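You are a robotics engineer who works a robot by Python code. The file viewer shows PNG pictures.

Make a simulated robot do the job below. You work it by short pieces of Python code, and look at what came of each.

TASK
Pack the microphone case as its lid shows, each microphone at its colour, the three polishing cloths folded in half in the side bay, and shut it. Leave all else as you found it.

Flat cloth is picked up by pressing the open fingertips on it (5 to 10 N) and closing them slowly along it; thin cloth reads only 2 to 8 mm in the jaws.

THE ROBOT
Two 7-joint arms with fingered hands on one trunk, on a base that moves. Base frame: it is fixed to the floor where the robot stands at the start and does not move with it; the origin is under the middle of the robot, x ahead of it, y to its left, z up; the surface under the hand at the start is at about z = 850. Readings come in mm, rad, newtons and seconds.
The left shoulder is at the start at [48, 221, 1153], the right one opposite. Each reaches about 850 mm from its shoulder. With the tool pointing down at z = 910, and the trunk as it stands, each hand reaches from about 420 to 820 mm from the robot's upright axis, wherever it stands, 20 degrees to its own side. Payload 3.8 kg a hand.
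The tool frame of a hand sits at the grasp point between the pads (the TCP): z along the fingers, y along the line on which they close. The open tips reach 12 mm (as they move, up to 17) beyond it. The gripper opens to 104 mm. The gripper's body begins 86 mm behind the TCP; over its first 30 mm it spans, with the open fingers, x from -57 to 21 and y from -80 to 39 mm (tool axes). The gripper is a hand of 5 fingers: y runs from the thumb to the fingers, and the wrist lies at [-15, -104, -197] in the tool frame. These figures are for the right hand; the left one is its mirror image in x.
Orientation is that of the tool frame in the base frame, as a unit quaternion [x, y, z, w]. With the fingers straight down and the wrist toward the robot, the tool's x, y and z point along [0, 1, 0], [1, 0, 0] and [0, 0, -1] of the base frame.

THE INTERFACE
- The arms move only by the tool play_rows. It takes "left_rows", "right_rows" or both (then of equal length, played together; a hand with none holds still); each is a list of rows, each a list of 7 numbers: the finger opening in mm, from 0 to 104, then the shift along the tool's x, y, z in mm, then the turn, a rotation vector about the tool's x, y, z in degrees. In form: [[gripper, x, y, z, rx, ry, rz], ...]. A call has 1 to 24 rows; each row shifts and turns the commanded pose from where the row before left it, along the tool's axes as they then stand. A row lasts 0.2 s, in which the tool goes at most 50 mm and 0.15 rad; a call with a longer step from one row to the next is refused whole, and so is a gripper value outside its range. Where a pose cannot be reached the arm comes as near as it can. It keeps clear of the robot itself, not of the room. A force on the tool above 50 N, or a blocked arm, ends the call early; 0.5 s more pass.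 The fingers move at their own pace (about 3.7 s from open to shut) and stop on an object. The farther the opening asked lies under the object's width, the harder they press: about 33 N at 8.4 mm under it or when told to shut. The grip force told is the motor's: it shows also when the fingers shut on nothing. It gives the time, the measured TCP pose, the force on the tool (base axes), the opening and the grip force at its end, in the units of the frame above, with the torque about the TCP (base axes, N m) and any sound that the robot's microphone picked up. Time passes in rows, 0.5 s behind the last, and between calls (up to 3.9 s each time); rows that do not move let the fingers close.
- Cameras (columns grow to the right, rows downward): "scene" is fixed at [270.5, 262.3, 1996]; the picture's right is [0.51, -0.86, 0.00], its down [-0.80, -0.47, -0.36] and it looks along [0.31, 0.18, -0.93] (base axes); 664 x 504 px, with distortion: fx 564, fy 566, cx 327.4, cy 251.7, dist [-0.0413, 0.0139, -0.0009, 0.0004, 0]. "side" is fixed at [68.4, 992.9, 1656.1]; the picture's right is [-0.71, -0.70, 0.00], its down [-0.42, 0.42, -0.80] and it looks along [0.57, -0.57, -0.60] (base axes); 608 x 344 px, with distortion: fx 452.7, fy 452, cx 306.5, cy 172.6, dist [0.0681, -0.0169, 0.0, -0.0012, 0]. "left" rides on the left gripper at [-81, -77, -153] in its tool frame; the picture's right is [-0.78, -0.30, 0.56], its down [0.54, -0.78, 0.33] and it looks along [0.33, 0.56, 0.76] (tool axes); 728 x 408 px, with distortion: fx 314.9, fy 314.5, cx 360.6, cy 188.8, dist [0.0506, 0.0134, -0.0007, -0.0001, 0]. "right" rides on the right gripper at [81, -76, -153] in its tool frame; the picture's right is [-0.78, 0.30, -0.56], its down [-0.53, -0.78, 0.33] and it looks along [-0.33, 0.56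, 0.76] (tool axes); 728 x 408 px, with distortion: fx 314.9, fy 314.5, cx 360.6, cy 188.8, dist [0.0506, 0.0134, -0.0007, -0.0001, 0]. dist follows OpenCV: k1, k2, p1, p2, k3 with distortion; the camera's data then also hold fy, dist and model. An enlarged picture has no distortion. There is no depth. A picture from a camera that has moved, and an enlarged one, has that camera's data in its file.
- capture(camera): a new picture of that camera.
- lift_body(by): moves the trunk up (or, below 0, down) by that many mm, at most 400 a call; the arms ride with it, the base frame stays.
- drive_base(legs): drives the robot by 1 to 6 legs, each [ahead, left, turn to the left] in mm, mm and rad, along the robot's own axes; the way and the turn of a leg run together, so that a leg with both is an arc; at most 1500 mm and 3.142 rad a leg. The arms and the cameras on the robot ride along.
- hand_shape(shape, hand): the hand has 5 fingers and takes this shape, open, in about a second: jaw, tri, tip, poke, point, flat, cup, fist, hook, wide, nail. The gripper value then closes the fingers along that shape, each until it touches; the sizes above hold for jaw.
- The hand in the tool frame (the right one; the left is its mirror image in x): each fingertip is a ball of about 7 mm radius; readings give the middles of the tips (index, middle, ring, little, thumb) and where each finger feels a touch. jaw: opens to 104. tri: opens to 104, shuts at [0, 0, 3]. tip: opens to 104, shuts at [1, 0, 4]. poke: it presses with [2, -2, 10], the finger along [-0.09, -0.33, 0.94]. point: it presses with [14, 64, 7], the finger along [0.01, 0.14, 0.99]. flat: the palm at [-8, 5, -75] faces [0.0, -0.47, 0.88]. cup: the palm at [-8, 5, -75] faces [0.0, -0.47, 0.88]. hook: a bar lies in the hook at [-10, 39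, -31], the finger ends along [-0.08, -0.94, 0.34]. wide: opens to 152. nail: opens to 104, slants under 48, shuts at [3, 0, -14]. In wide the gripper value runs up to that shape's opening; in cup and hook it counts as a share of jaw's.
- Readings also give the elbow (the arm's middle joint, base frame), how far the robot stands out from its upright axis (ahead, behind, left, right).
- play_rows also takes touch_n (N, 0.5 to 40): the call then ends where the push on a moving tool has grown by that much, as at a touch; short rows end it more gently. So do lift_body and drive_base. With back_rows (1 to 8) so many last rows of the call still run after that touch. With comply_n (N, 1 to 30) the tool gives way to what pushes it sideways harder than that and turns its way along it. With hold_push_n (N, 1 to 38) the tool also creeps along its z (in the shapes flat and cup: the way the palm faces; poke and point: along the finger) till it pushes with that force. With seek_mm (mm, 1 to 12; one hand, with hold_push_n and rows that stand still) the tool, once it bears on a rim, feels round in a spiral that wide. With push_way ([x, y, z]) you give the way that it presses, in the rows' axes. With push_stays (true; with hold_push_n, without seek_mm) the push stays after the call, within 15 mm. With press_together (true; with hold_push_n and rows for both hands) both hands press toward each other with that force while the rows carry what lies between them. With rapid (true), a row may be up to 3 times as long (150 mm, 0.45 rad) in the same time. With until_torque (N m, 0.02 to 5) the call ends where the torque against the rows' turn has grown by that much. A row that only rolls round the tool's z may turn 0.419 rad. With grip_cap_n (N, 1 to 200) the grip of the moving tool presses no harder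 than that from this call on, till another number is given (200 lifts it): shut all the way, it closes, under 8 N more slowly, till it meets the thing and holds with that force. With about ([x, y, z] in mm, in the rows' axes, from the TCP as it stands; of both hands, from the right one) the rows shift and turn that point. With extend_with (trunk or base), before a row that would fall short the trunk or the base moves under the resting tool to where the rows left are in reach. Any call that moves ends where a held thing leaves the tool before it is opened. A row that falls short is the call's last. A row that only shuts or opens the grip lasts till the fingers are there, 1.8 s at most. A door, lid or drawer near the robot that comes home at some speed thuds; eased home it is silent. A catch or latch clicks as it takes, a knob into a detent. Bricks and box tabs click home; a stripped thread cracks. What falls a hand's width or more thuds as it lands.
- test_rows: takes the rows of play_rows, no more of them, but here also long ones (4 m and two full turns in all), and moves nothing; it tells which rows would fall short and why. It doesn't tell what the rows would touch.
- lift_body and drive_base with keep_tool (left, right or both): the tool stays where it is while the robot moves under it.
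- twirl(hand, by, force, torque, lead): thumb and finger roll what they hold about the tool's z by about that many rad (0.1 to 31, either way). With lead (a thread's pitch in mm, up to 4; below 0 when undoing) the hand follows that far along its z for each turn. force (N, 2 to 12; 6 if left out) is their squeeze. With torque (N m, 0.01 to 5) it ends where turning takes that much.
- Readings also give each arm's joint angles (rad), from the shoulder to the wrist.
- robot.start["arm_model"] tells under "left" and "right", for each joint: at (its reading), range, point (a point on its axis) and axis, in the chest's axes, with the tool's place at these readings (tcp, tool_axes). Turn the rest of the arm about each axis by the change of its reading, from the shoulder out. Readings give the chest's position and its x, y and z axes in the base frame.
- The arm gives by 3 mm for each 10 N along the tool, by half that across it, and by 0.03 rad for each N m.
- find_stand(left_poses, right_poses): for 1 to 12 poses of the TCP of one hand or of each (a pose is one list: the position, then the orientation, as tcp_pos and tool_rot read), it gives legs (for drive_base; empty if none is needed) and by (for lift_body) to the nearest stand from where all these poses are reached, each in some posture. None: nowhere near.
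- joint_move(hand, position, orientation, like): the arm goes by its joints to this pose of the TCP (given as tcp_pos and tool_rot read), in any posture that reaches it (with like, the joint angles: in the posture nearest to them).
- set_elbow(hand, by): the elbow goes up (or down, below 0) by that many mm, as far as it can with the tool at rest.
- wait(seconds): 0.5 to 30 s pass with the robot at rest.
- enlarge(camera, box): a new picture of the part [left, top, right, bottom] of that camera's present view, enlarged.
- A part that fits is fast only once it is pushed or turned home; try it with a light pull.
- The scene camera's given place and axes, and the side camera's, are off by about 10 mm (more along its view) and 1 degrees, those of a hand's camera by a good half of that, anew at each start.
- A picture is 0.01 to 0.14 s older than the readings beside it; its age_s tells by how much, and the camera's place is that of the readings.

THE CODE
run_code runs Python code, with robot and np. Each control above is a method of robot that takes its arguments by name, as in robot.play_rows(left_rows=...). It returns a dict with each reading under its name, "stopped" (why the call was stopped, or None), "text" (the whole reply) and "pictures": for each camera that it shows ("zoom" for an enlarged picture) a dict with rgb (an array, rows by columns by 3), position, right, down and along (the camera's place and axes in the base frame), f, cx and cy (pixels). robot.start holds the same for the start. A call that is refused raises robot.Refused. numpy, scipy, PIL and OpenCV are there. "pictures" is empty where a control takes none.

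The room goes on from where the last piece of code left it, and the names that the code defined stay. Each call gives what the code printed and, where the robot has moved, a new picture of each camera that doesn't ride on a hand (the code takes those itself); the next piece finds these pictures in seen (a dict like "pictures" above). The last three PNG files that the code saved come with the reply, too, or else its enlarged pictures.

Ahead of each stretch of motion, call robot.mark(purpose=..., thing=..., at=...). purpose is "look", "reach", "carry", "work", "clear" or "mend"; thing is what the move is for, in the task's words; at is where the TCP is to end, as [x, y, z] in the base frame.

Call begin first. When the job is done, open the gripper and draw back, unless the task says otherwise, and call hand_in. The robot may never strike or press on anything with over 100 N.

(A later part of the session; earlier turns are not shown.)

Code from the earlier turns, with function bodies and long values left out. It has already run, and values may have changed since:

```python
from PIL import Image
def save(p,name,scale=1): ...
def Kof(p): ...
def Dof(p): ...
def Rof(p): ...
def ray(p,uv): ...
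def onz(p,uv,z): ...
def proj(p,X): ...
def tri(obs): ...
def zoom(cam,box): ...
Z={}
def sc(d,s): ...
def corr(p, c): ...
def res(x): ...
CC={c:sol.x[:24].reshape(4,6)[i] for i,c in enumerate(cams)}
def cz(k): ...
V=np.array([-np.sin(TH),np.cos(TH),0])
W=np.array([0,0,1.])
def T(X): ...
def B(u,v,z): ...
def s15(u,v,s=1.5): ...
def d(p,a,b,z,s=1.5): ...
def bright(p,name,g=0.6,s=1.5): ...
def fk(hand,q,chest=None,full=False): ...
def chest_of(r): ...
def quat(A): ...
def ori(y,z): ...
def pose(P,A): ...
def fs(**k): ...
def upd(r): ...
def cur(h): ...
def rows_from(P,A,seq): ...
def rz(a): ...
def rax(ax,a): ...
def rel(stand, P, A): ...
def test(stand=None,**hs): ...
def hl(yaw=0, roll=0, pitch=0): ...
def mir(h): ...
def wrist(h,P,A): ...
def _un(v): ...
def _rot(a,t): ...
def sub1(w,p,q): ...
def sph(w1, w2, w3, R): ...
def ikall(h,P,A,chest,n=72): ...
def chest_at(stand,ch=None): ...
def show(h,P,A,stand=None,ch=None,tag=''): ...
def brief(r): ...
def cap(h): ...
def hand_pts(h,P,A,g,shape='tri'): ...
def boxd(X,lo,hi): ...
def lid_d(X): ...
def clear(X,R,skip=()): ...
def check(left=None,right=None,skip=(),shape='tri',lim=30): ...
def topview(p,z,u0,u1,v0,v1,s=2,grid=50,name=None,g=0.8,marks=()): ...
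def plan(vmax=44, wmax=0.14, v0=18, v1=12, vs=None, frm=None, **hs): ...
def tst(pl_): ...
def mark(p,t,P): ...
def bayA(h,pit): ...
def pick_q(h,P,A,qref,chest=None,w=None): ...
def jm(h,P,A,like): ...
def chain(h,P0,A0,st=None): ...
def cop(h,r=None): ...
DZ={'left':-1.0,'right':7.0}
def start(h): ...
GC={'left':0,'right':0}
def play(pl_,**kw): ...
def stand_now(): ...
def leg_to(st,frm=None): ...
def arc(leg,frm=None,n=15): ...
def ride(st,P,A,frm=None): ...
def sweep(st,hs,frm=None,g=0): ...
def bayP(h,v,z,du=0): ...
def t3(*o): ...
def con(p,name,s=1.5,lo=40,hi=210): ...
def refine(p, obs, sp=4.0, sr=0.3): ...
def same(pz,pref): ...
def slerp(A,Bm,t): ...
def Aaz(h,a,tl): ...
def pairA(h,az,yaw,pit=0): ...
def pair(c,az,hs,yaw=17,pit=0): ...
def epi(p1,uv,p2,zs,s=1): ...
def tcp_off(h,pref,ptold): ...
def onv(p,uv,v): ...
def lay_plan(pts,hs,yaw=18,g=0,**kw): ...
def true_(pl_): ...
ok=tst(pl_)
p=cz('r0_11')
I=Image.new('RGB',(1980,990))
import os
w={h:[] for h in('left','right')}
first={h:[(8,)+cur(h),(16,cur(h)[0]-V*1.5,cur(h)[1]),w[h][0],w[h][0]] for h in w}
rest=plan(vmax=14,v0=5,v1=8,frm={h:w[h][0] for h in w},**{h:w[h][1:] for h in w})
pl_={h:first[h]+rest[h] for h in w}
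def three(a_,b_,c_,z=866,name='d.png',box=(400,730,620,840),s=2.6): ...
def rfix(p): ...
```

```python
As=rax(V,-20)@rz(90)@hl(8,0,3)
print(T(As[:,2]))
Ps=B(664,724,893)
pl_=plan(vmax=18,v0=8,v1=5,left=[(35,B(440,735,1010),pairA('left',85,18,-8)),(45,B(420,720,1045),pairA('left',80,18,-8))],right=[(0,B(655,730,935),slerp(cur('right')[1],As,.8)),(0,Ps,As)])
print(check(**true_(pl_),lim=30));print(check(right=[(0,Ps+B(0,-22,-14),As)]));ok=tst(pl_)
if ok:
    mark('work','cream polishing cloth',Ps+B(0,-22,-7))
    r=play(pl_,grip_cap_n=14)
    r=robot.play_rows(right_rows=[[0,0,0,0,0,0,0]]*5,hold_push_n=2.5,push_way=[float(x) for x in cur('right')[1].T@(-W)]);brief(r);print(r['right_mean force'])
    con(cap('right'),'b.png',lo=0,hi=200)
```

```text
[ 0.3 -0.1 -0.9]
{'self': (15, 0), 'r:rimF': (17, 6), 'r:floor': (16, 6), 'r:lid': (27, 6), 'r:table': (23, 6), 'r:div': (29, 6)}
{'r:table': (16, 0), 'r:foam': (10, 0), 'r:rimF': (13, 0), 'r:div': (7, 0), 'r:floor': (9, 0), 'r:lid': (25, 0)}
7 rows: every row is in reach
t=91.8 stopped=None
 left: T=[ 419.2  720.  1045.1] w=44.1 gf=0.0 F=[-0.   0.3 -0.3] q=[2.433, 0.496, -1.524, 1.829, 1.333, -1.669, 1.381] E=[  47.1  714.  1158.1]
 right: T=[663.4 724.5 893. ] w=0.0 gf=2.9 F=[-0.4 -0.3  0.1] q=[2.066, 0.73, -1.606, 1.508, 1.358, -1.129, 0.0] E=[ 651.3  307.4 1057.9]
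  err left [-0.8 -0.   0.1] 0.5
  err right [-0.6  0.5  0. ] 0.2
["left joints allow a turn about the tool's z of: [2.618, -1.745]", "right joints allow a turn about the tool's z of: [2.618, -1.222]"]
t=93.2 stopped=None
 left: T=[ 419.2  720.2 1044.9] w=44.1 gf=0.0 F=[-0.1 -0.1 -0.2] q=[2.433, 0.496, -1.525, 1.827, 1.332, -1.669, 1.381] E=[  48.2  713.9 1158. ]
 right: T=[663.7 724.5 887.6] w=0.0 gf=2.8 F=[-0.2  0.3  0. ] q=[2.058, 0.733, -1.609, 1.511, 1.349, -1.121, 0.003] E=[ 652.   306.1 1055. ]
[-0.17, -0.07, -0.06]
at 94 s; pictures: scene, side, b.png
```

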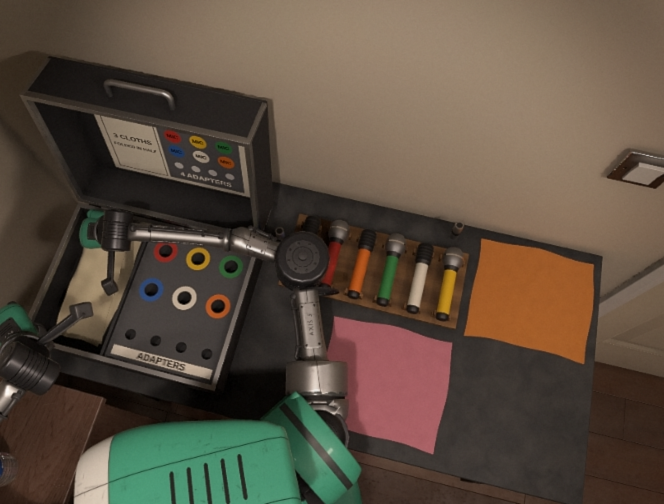

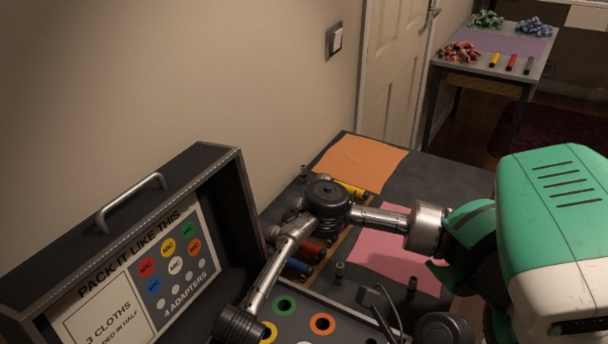

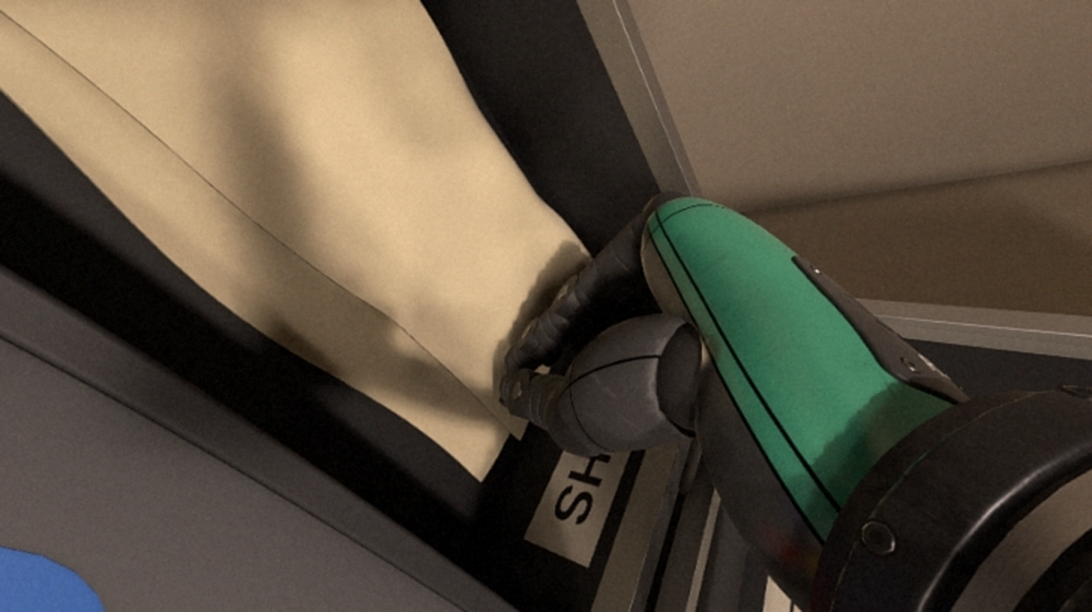

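```python
pw=[float(x) for x in cur('right')[1].T@(-W)]
r=robot.play_rows(right_rows=[[0]+[float(x) for x in np.array(pw)*3]+[0,0,0]]*6,touch_n=1.5);brief(r)
if r['stopped']:
    dv=cur('right')[1].T@(-V*3.2)
    r=robot.play_rows(right_rows=[[0,0,0,0,0,0,0]]+[[0]+[float(x) for x in dv]+[0,0,0]]*6,hold_push_n=2.5,push_way=pw);brief(r);print(r['right_mean force'] if 'right_mean force' in r else '')
con(cap('right'),'b.png',lo=0,hi=200)
```

```text
t=97.0 stopped=stopped in row 5 (right hand): the force on the tool changed by as much as was asked; the commanded pose now lies on the row's line, as far along as the tool got
 left: T=[ 419.1  720.1 1045. ] w=44.1 gf=0.1 F=[ 0.1 -0.1 -0.3] q=[2.433, 0.496, -1.525, 1.827, 1.333, -1.669, 1.381] E=[  48.2  713.9 1158. ]
 right: T=[663.6 724.2 879.4] w=0.0 gf=14.1 F=[-0.2  0.1  0. ] q=[2.042, 0.737, -1.609, 1.517, 1.337, -1.108, 0.01] E=[ 651.9  306.  1052. ]
t=98.8 stopped=None
 left: T=[ 418.9  720.1 1045.1] w=44.1 gf=0.0 F=[ 0.2  0.2 -0.4] q=[2.433, 0.496, -1.525, 1.827, 1.332, -1.669, 1.381] E=[  48.2  713.9 1158. ]
 right: T=[663.7 706.4 878.7] w=0.0 gf=13.5 F=[-0.2  1.   2.6] q=[2.04, 0.801, -1.604, 1.599, 1.325, -1.115, 0.028] E=[ 658.1  287.6 1050. ]
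at 99 s; pictures: scene, side, b.png
```

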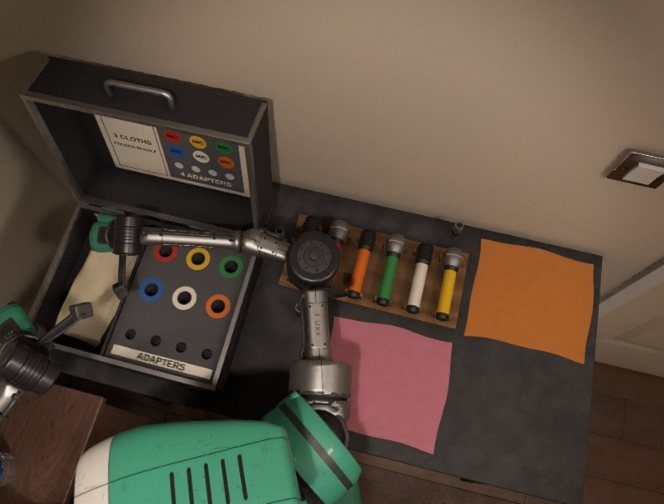

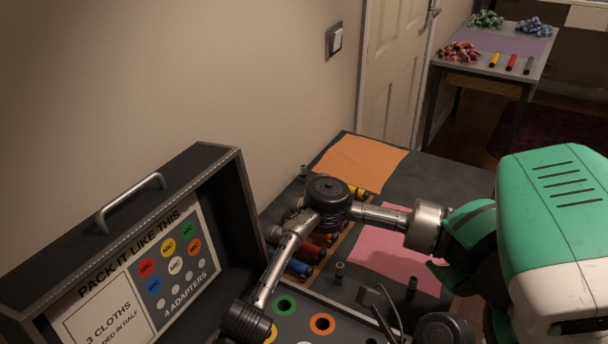

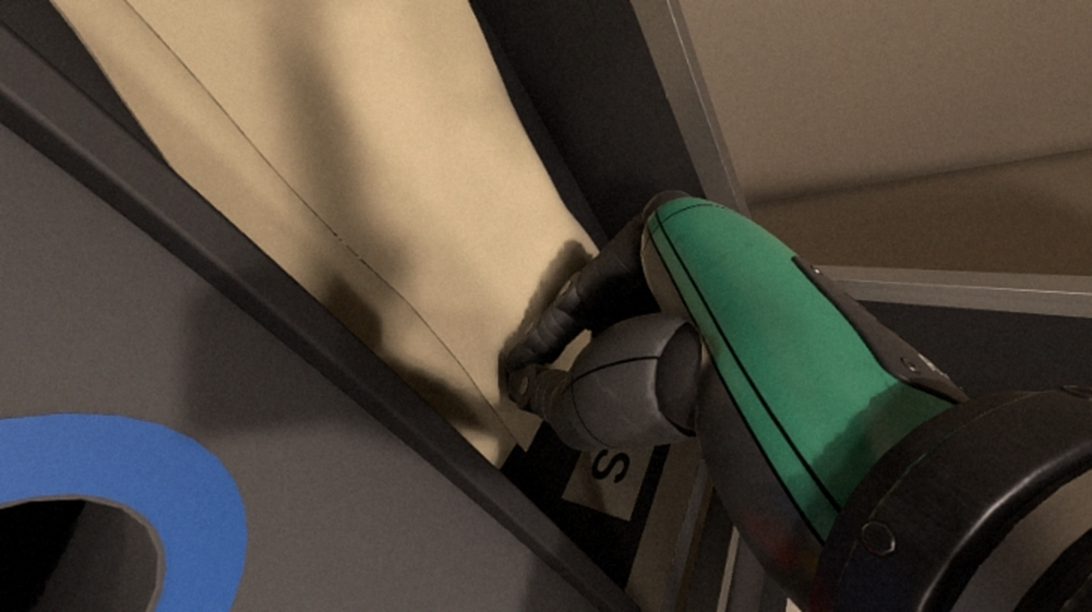

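```python
mark('clear','cream polishing cloth',B(610,715,1010))
P,A=cur('right')
pl_=plan(vmax=25,v0=6,v1=8,right=[(0,P+B(-4,6,35),A),(25,B(625,735,985),rax(V,-8)@pairA('right',88,15,-4))])
print(check(right=true_(pl_)['right'],left=[start('left')]*len(pl_['right']),lim=30));r=play(pl_)
Z['sc_12']=zoom('scene',[20,190,190,370]);Z['r0_12']=cap('right');Z['l0_12']=cap('left')
con(Z['r0_12'],'b.png',lo=0,hi=200)
three(cz('sc_12'),rfix(Z['r0_12']),cz('l0_12'),z=862)
```

```text
{'r:table': (18, 0), 'r:foam': (16, 0), 'r:rimF': (14, 0), 'r:div': (12, 0), 'r:floor': (11, 0), 'r:lid': (26, 0), 'self': (66, 6)}
t=100.7 stopped=None
 left: T=[ 419.1  720.1 1045.1] w=44.1 gf=0.1 F=[ 0.1 -0.1 -0.5] q=[2.435, 0.496, -1.524, 1.827, 1.333, -1.67, 1.379] E=[  48.2  713.9 1158. ]
 right: T=[624.8 734.3 984.1] w=25.1 gf=0.0 F=[-0.2  0.1  0. ] q=[2.114, 0.707, -1.431, 1.401, 1.644, -1.194, -0.157] E=[ 647.1  310.6 1072.9]
  err right [-0.2 -0.7 -0.9] 0.4
["right joints allow a turn about the tool's z of: [2.618, -1.047]"]
at 101 s; pictures: scene, side, b.png, d.png
```

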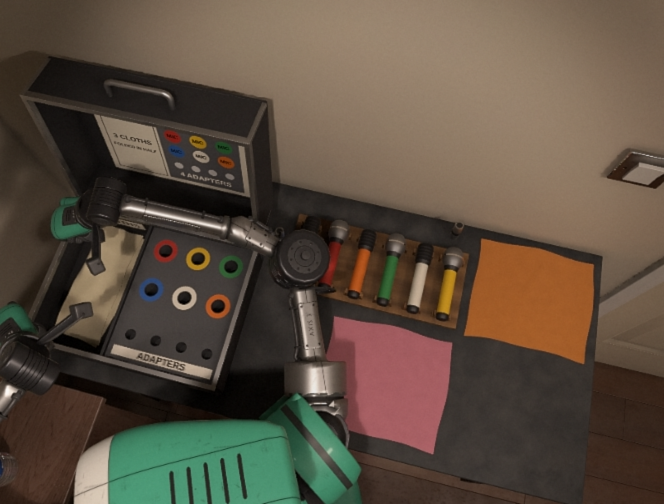

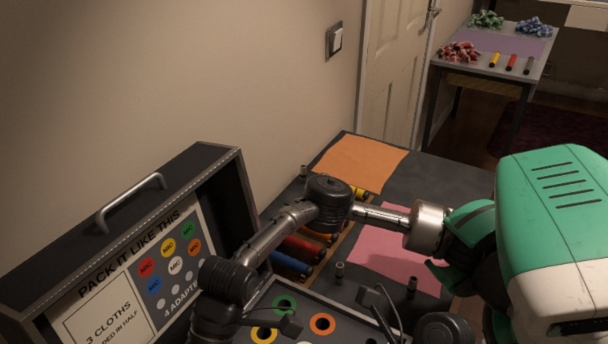

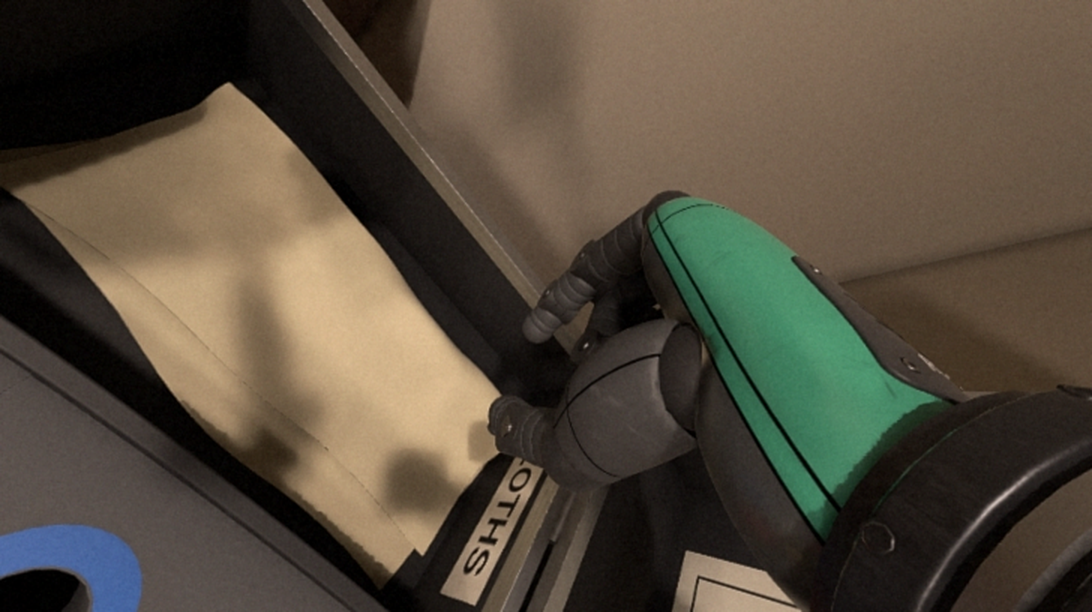

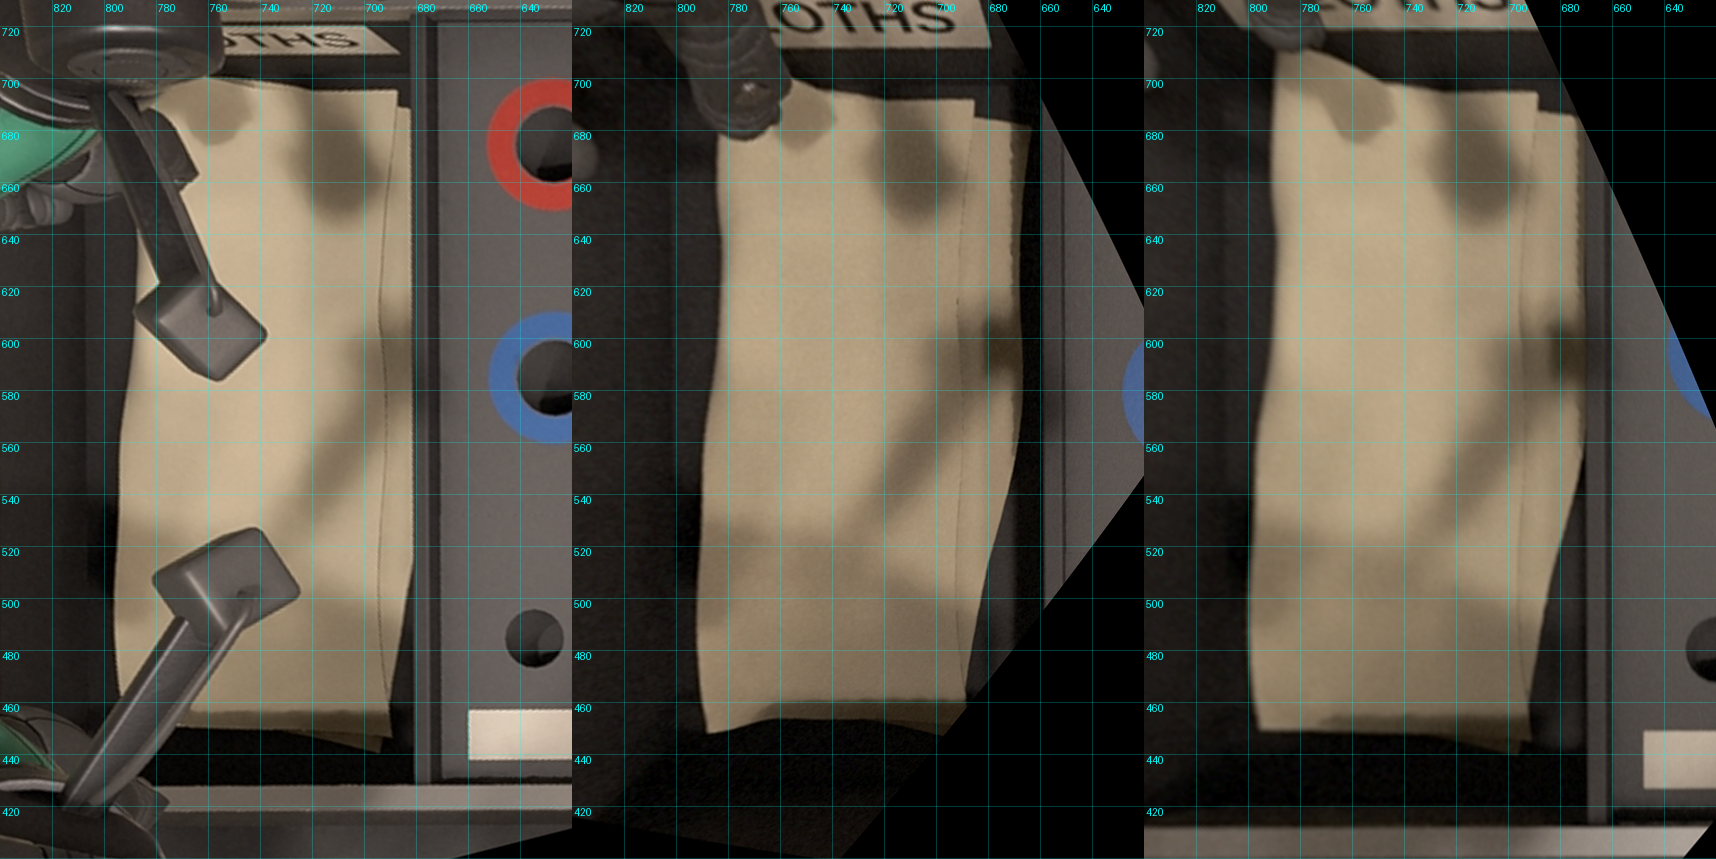

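```python
PINKST=(10,112,0)
YW=15
AL=hl(-YW,0,0.45);AR=hl(YW,0,-0.8)
PL=B(520,208.5,848);PR=B(523,14.5,848)
now=stand_now()
tg={'left':ride(now,PL+W*150,AL,PINKST),'right':ride(now,PR+W*157,AR,PINKST)}
pl_=plan(vmax=35,v0=10,v1=10,left=[(44,)+tg['left']],right=[(44,)+tg['right']])
print(check(**true_(pl_),lim=40));ok=tst(pl_)
lg=sweep(PINKST,tg,g=44)
if ok:
    mark('reach','pink polishing cloth',PL+W*11)
    r=play(pl_)
    r=robot.drive_base(legs=[lg]);brief(r);print(stand_now())
    Z['l0_13']=cap('left');Z['r0_13']=cap('right');Z['sc_13']=zoom('scene',[280,290,480,470])
    three(cz('sc_13'),cz('r0_13'),cz('l0_13'),z=848,box=(380,660,-30,270),s=2.2)
```

```text
{'self': (17, 4)}
7 rows: every row is in reach
leg [-188.2  -70.6   -1. ]
{'l:rimN': (54, 2), 'r:foam': (74, 5), 'r:div': (67, 0), 'self': (20, 14), 'l:foam': (66, 9), 'l:div': (59, 3), 'r:rimR': (62, 5), 'l:rimR': (54, 9)}
base max v 563.0 to leg 192.0
t=102.5 stopped=None
 left: T=[346.8 731.6 998. ] w=44.1 gf=0.0 F=[-0.1  0.  -0.1] q=[2.283, 0.876, -1.438, 2.046, 1.492, -1.461, 0.941] E=[ -49.9  734.2 1100.2]
 right: T=[ 507.5  625.  1004.7] w=42.6 gf=0.1 F=[-0.  -0.1 -0.1] q=[2.3, 0.874, -1.442, 2.047, 1.478, -1.454, 0.956] E=[ 653.8  253.6 1103. ]
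  err left [ 0.3 -0.3  0. ] 0.1
  err right [-0.9  0.1 -0.3] 0.5
["left joints allow a turn about the tool's z of: [2.618, -2.618]", "right joints allow a turn about the tool's z of: [2.618, -2.618]"]
t=105.5 stopped=None
 left: T=[522.1 211.8 997.7] w=44.1 gf=0.0 F=[-0.1 -0.1 -0.4] q=[2.283, 0.876, -1.438, 2.046, 1.491, -1.461, 0.942] E=[ 298.1  539.2 1098.9]
 right: T=[ 525.5   18.8 1004.1] w=42.6 gf=0.1 F=[ 0.1  0.3 -0.1] q=[2.3, 0.873, -1.442, 2.044, 1.48, -1.454, 0.951] E=[ 302.3 -313.1 1103. ]
(np.float64(11.559773198590525), np.float64(110.63241678458058), np.float64(0.3001140431761343))
at 105 s; pictures: scene, side, d.png
```

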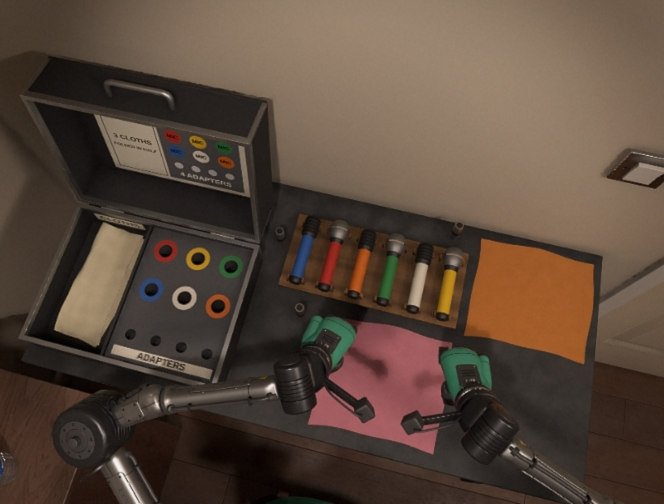

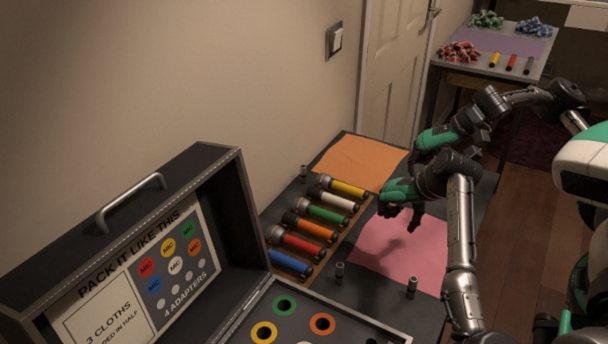

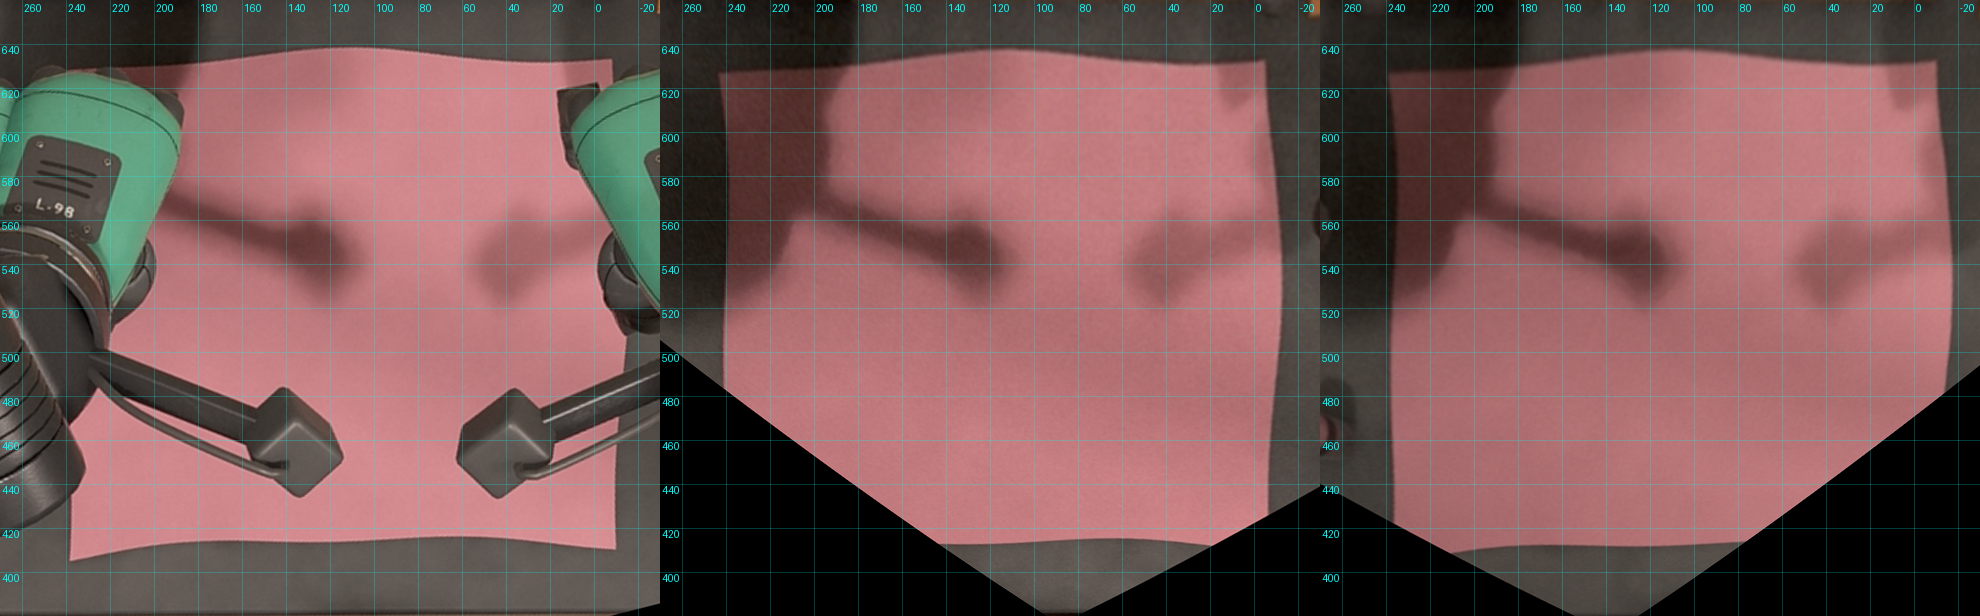

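```python
PL=B(519.5,208.5,848);PR=B(522,16.5,848)
mark('reach','pink polishing cloth',PL+W*11)
pl_=plan(vmax=32,v0=12,v1=4,left=[(44,PL+W*17,AL)],right=[(44,PR+W*24,AR)])
print(check(**true_(pl_),lim=40));r=play(pl_)
mark('work','pink polishing cloth',PL+W*10)
z6=[44,0,0,0,0,0,0]
r=robot.play_rows(left_rows=[z6]*7,right_rows=[z6]*7,hold_push_n=8.5);brief(r);print(cop('left'),cop('right'),r['left_fingertips'],r['right_fingertips'])
```

```text
{'self': (17, 0), 'l:ad3': (27, 5), 'l:table': (1, 5), 'r:table': (1, 5)}
t=107.1 stopped=None
 left: T=[518.1 207.9 864.9] w=44.1 gf=0.0 F=[-0.2 -0.3 -0.2] q=[2.077, 0.946, -1.606, 2.225, 1.18, -1.274, 1.091] E=[ 298.2  553.6 1049.9]
 right: T=[521.1  16.4 872.5] w=42.6 gf=0.1 F=[ 0.   0.  -0.1] q=[2.094, 0.969, -1.606, 2.238, 1.176, -1.267, 1.098] E=[ 297.9 -331.8 1051.9]
  err left [-1.4 -0.6 -0.1] 0.2
  err right [-0.9 -0.1  0.5] 0.3
["left joints allow a turn about the tool's z of: [3.665, -2.443]", "right joints allow a turn about the tool's z of: [2.443, -3.665]"]
t=108.6 stopped=None
 left: T=[518.6 207.8 858.1] w=45.2 gf=0.1 F=[-0.3  1.   8.9] q=[2.058, 0.946, -1.613, 2.227, 1.15, -1.262, 1.1] E=[ 299.   553.6 1046.1]
 right: T=[521.4  16.4 865.7] w=43.3 gf=0.0 F=[ 1.5 -0.4 10. ] q=[2.077, 0.965, -1.613, 2.234, 1.155, -1.258, 1.1] E=[ 299.2 -331.  1049. ]
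(np.float64(-8.9), array([3.3, 4.5])) (np.float64(-10.0), array([ -2.7, -36.6])) [[0.3, 29.0, 3.7], [8.8, -4.0, -46.9], [25.6, -7.3, -56.9], [36.4, -8.2, -62.2], [1.1, -30.2, 2.6]] [[-0.3, 28.9, 3.4], [-8.8, -3.5, -47.1], [-25.6, -6.2, -55.0], [-36.3, -8.2, -61.9], [-1.0, -28.0, 2.8]]
at 109 s; pictures: scene, side
```

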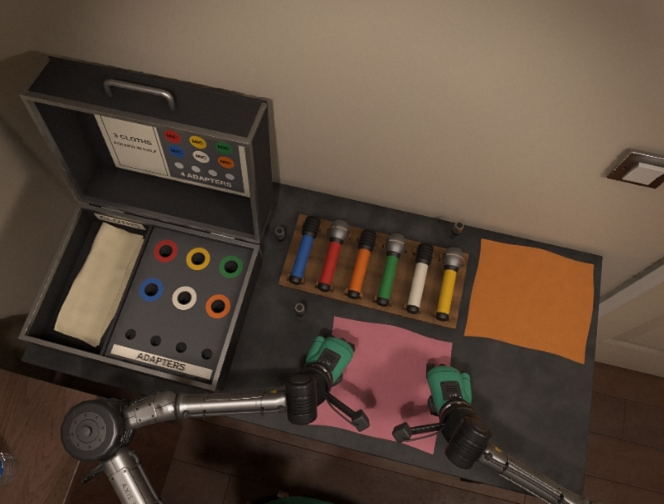

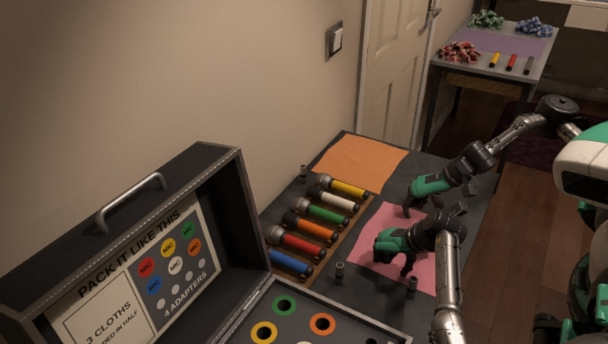

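```python
r=robot.play_rows(right_rows=[[44,0,0,0,1.0,0,0]]+[z6]*2,left_rows=[z6]*3,hold_push_n=8.5);brief(r);print(cop('left'),cop('right'))
```

```text
t=109.7 stopped=None
 left: T=[518.4 207.9 858.7] w=41.8 gf=0.0 F=[-0.7  1.6  7.5] q=[2.059, 0.948, -1.613, 2.229, 1.15, -1.262, 1.098] E=[ 299.   553.6 1046.1]
 right: T=[521.4  16.2 866. ] w=43.7 gf=0.0 F=[-0.3 -2.   8.2] q=[2.077, 0.962, -1.611, 2.229, 1.162, -1.262, 1.096] E=[ 300.  -331.3 1049. ]
(np.float64(-7.5), array([ 9.1, 14.8])) (np.float64(-8.2), array([-0.6, 29.5]))
at 110 s; pictures: scene, side
```

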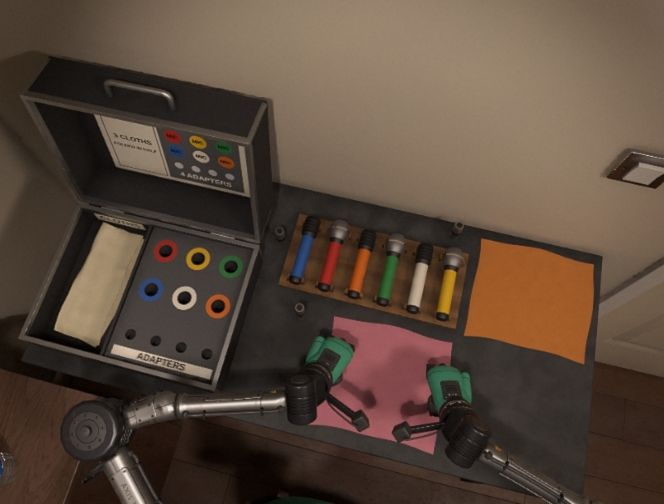

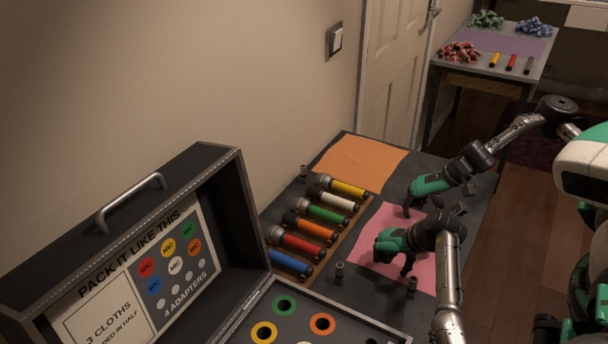

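```python
sh=[[0,0,0,0.25,0,0,0]]*5+[[0,0,0,0,0,0,0]]*5
r=robot.play_rows(left_rows=[[44,0,0,0,-0.1,0,0],z6]+sh,right_rows=[[44,0,0,0,-0.45,0,0],z6]+sh,hold_push_n=8.5,grip_cap_n=14);brief(r);print(r['left_fingertips'],r['right_fingertips'])
GC['left']=GC['right']=0
Z['l0_13']=cap('left');Z['r0_13']=cap('right');Z['sc_13']=zoom('scene',[280,290,480,470])
con(zoom('left',[260,150,470,340]),'a.png',lo=0,hi=200);con(zoom('right',[250,150,460,340]),'b.png',lo=0,hi=200)
three(cz('sc_13'),rfix(Z['r0_13']),cz('l0_13'),z=848,box=(380,660,-30,270),s=2.2)
```

```text
t=114.9 stopped=None
 left: T=[519.2 205.7 855.7] w=2.7 gf=13.7 F=[ 3.5 -5.   8. ] q=[2.047, 0.948, -1.613, 2.231, 1.131, -1.255, 1.107] E=[ 298.8  553.4 1044.2]
 right: T=[519.   17.3 865.7] w=0.0 gf=13.7 F=[-4.5  0.1  9. ] q=[2.073, 0.962, -1.606, 2.232, 1.168, -1.267, 1.098] E=[ 300.3 -330.3 1048. ]
[[-2.6, -4.3, 1.2], [8.7, -1.9, -59.4], [24.7, -3.9, -66.5], [36.7, -5.2, -70.1], [6.6, -2.8, -0.3]] [[3.6, -1.3, 3.6], [-8.2, -2.3, -58.8], [-24.7, -4.3, -65.0], [-37.3, -5.7, -69.1], [-1.1, -14.0, 3.3]]
at 115 s; pictures: scene, side, a.png, b.png, d.png
```

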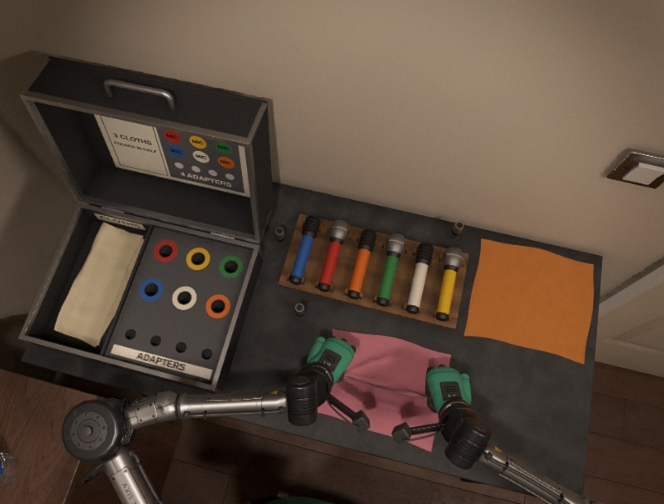

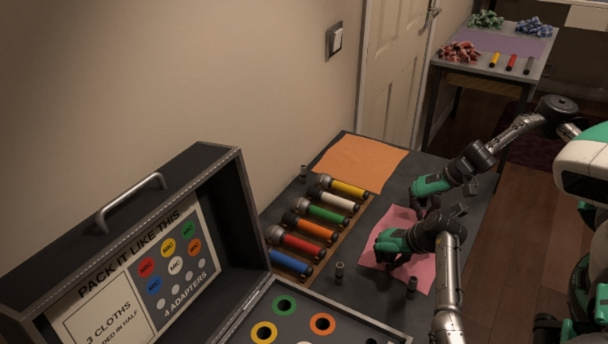

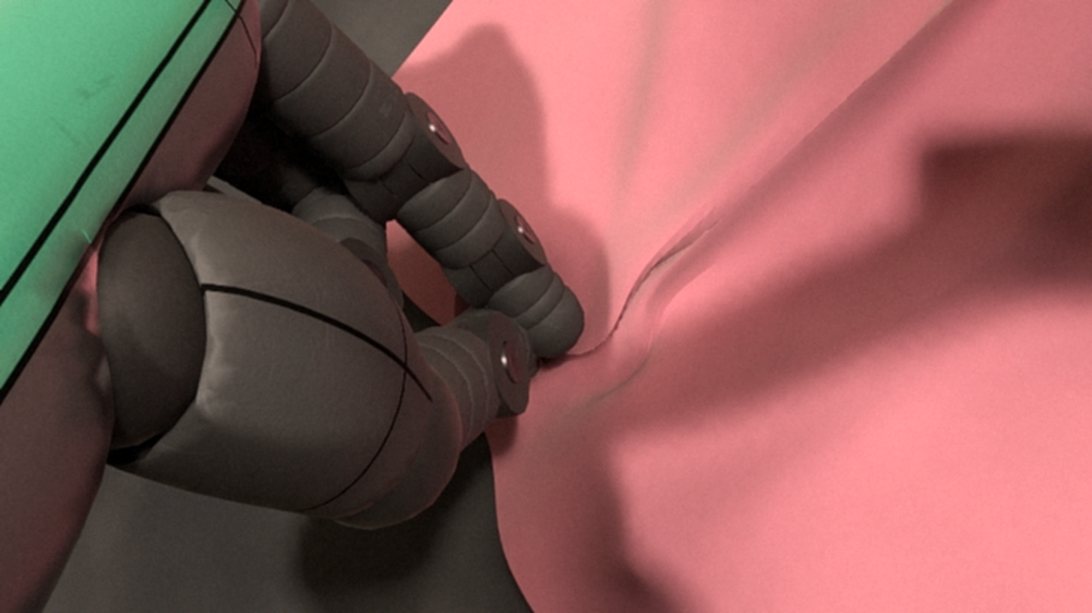

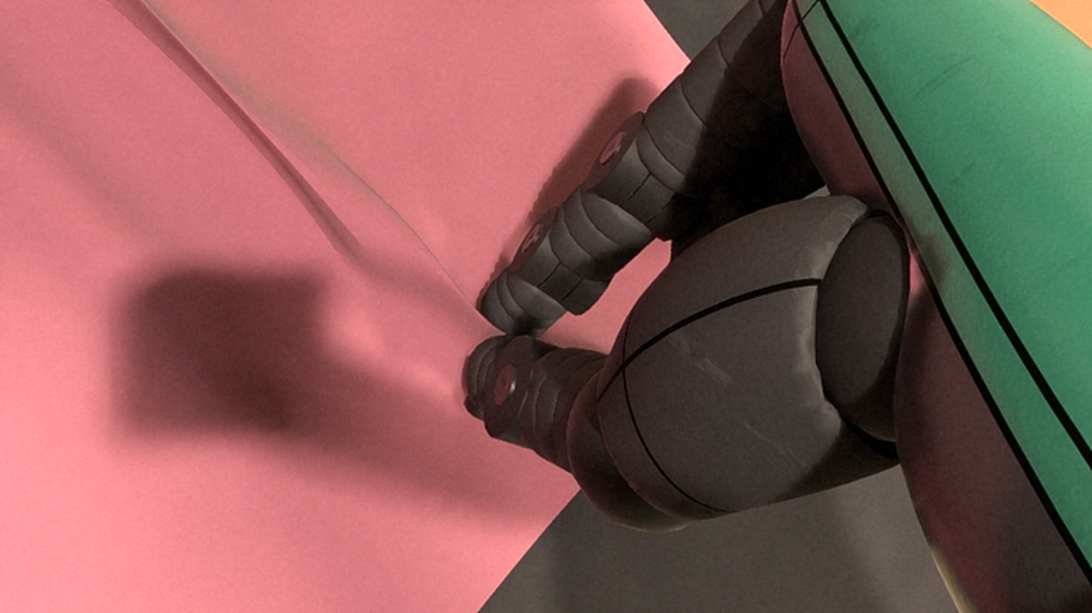

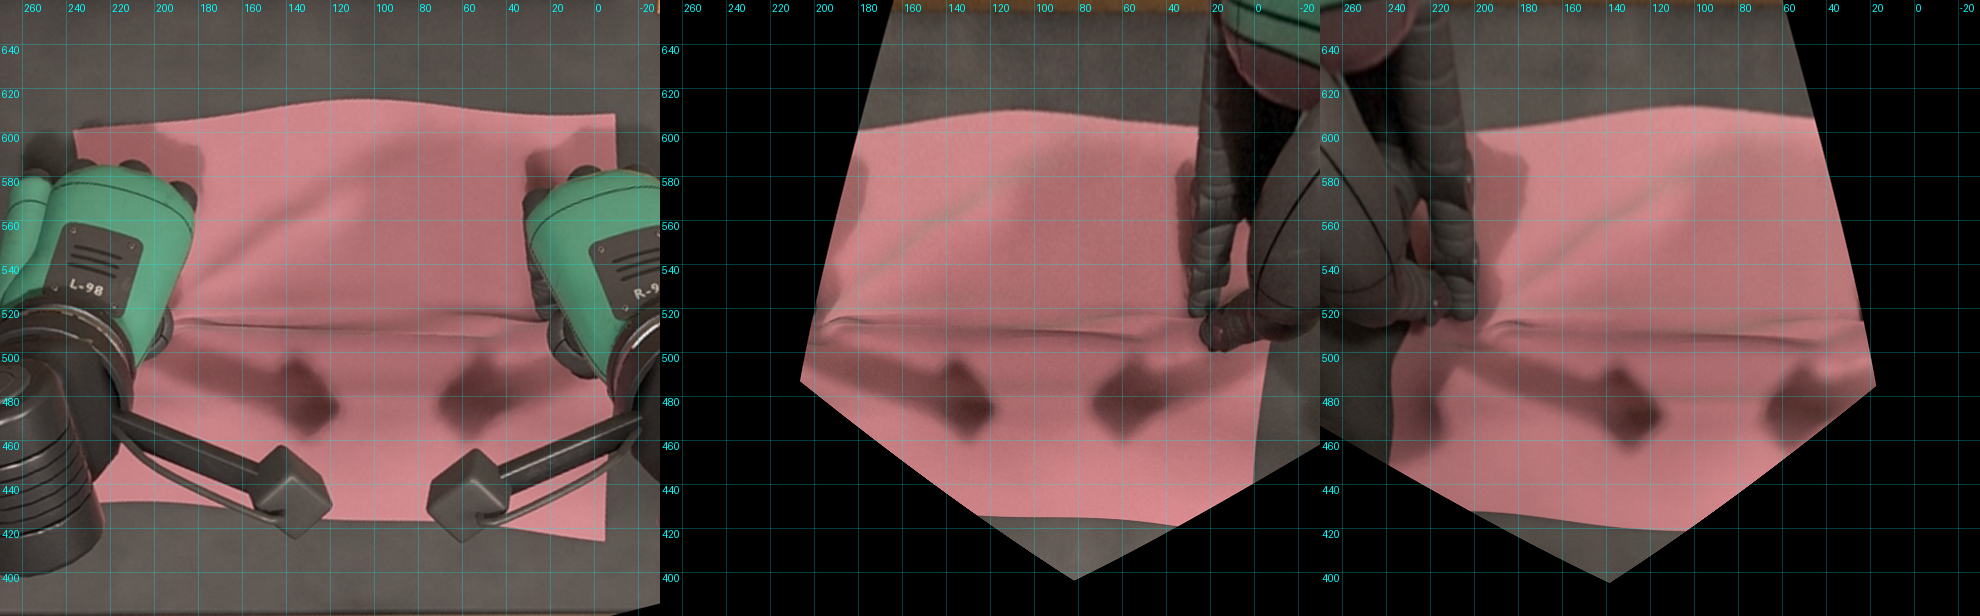

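```python
mark('carry','pink polishing cloth',PL+W*200)
pl_=plan(vmax=10,v0=4,v1=6,left=[(0,B(519,204,893),AL)],right=[(0,B(520,19,901),AR)])
r=play(pl_);print(r['left_fingertips'],r['right_fingertips'])
con(zoom('left',[260,150,470,340]),'a.png',lo=0,hi=200);con(zoom('right',[250,150,460,340]),'b.png',lo=0,hi=200);con(zoom('side',[320,160,480,300]),'c.png',lo=0,hi=220,s=1.7)
```

```text
t=116.0 stopped=stopped in row 5 (left hand): the held thing left the tool; the commanded pose is now the measured one
 left: T=[518.9 206.2 880.2] w=0.8 gf=14.4 F=[ 0.   0.1 -0.6] q=[2.086, 0.929, -1.564, 2.201, 1.229, -1.309, 1.058] E=[ 301.4  550.6 1053. ]
 right: T=[521.6  17.9 890.9] w=0.0 gf=14.6 F=[-0.   0.2  0.2] q=[2.108, 0.951, -1.562, 2.217, 1.222, -1.309, 1.073] E=[ 300.7 -328.5 1056.9]
  err left [ -0.1   2.2 -12.8] 0.9
  err right [  1.6  -1.1 -10.1] 0.2
["left joints allow a turn about the tool's z of: [3.665, -2.618]", "right joints allow a turn about the tool's z of: [2.443, -3.665]", 'stopped in row 5 (left hand): the held thing left the tool; the commanded pose is now the measured one']
[[-3.3, -4.8, 0.2], [8.7, -1.9, -59.4], [24.7, -3.9, -66.5], [36.7, -5.2, -70.1], [6.5, -1.4, -0.6]] [[3.6, -1.3, 3.6], [-8.2, -2.3, -58.8], [-24.7, -4.3, -65.0], [-37.3, -5.7, -69.1], [-0.8, -13.5, 3.6]]
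at 116 s; pictures: scene, side, a.png, b.png, c.png
```

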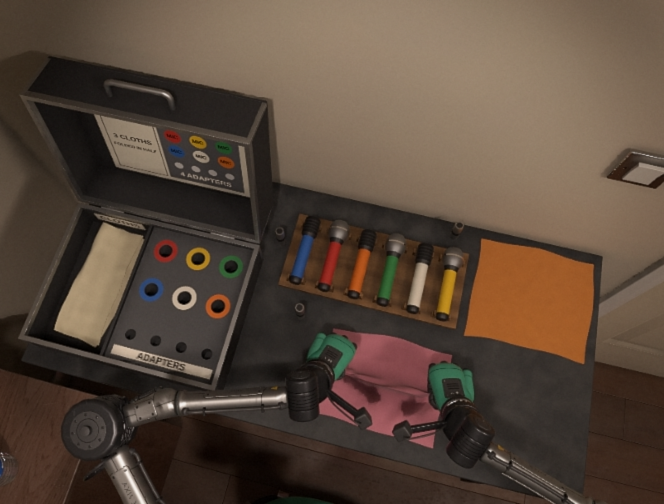

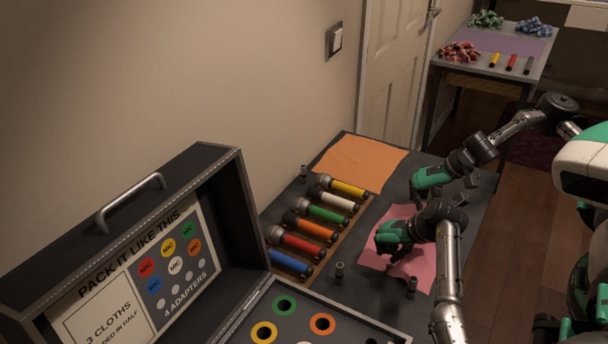

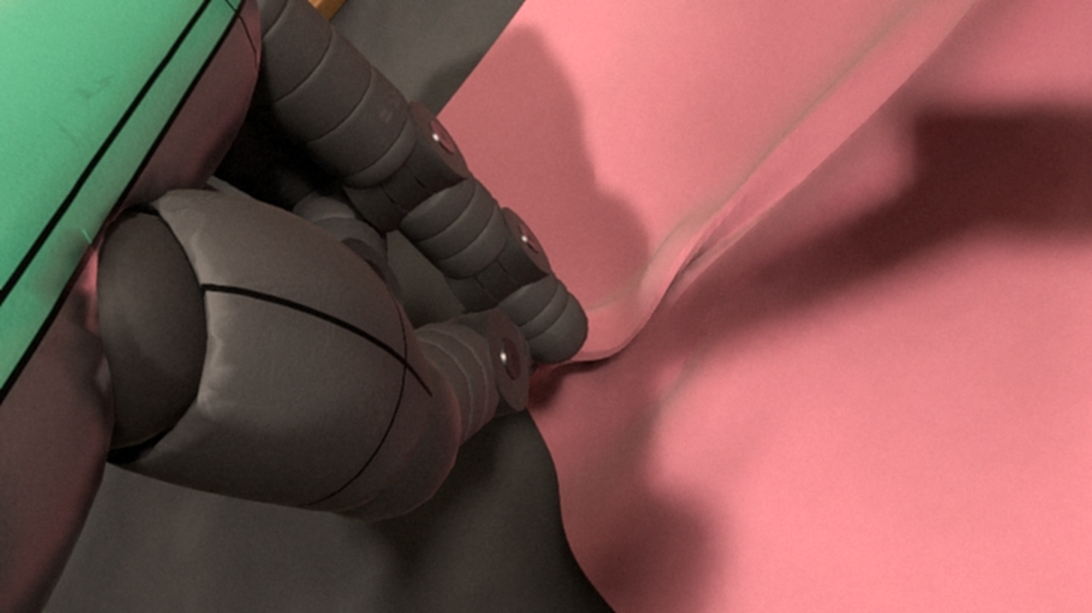

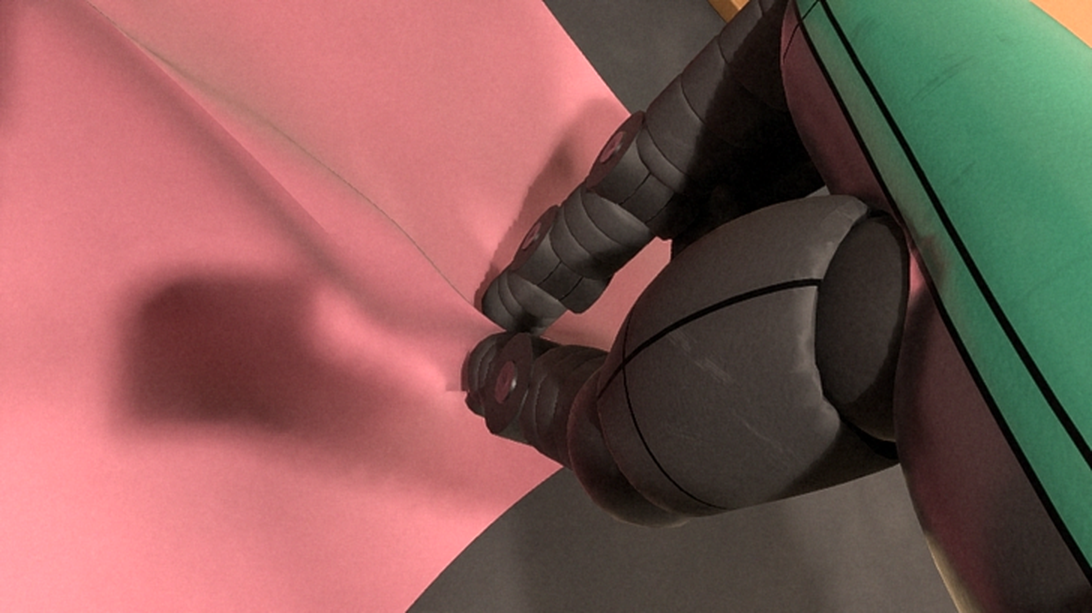

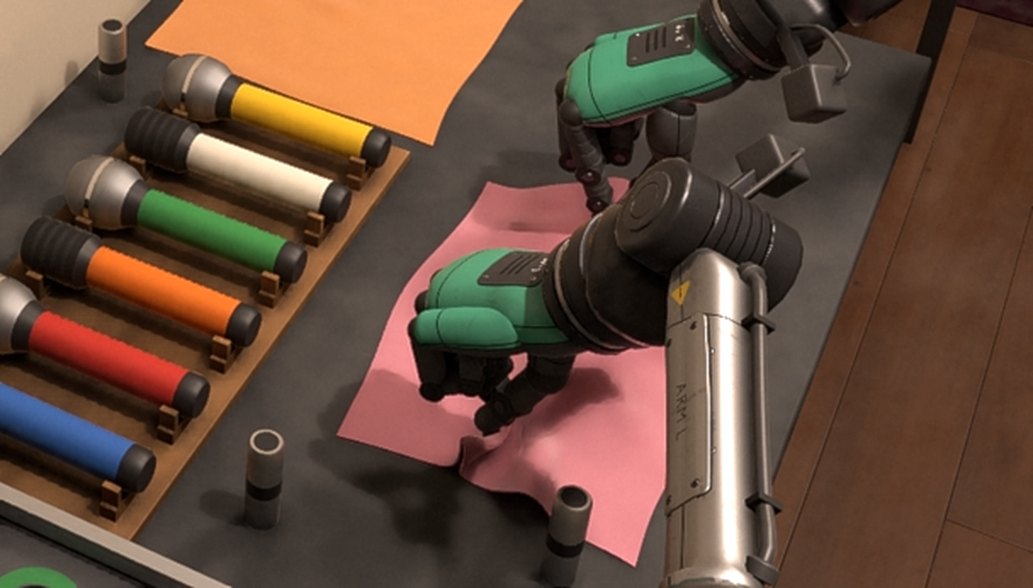

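```python
mark('mend','pink polishing cloth',PL+W*13)
r=robot.play_rows(left_rows=[[34,0,0,0,0,0,0]]);brief(r);GC['left']=34;print(r['left_fingertips'])
Z['l0_14']=zoom('left',[280,150,490,340]);Z['r0_14']=cap('right');Z['sd_14']=zoom('side',[360,225,440,290])
con(Z['l0_14'],'a.png',lo=0,hi=200);con(Z['sd_14'],'b.png',lo=0,hi=200,s=2)
three(cz('sd_14'),rfix(Z['r0_14']),cz('l0_14'),z=862,box=(450,590,130,260),s=4.5)
```

```text
t=117.6 stopped=None
 left: T=[518.9 206.3 880. ] w=31.9 gf=0.0 F=[-0.1 -0.3 -0.8] q=[2.086, 0.93, -1.564, 2.201, 1.229, -1.309, 1.058] E=[ 301.4  550.6 1053. ]
 right: T=[521.8  17.8 890.7] w=0.0 gf=14.2 F=[0.2 0.2 0. ] q=[2.108, 0.949, -1.562, 2.215, 1.223, -1.309, 1.073] E=[ 300.7 -328.5 1056.9]
[[-0.1, 24.2, 4.3], [9.8, -3.9, -46.8], [25.4, -6.1, -57.2], [37.0, -8.6, -61.7], [-0.5, -24.7, 3.4]]
at 118 s; pictures: scene, side, a.png, b.png, d.png
```

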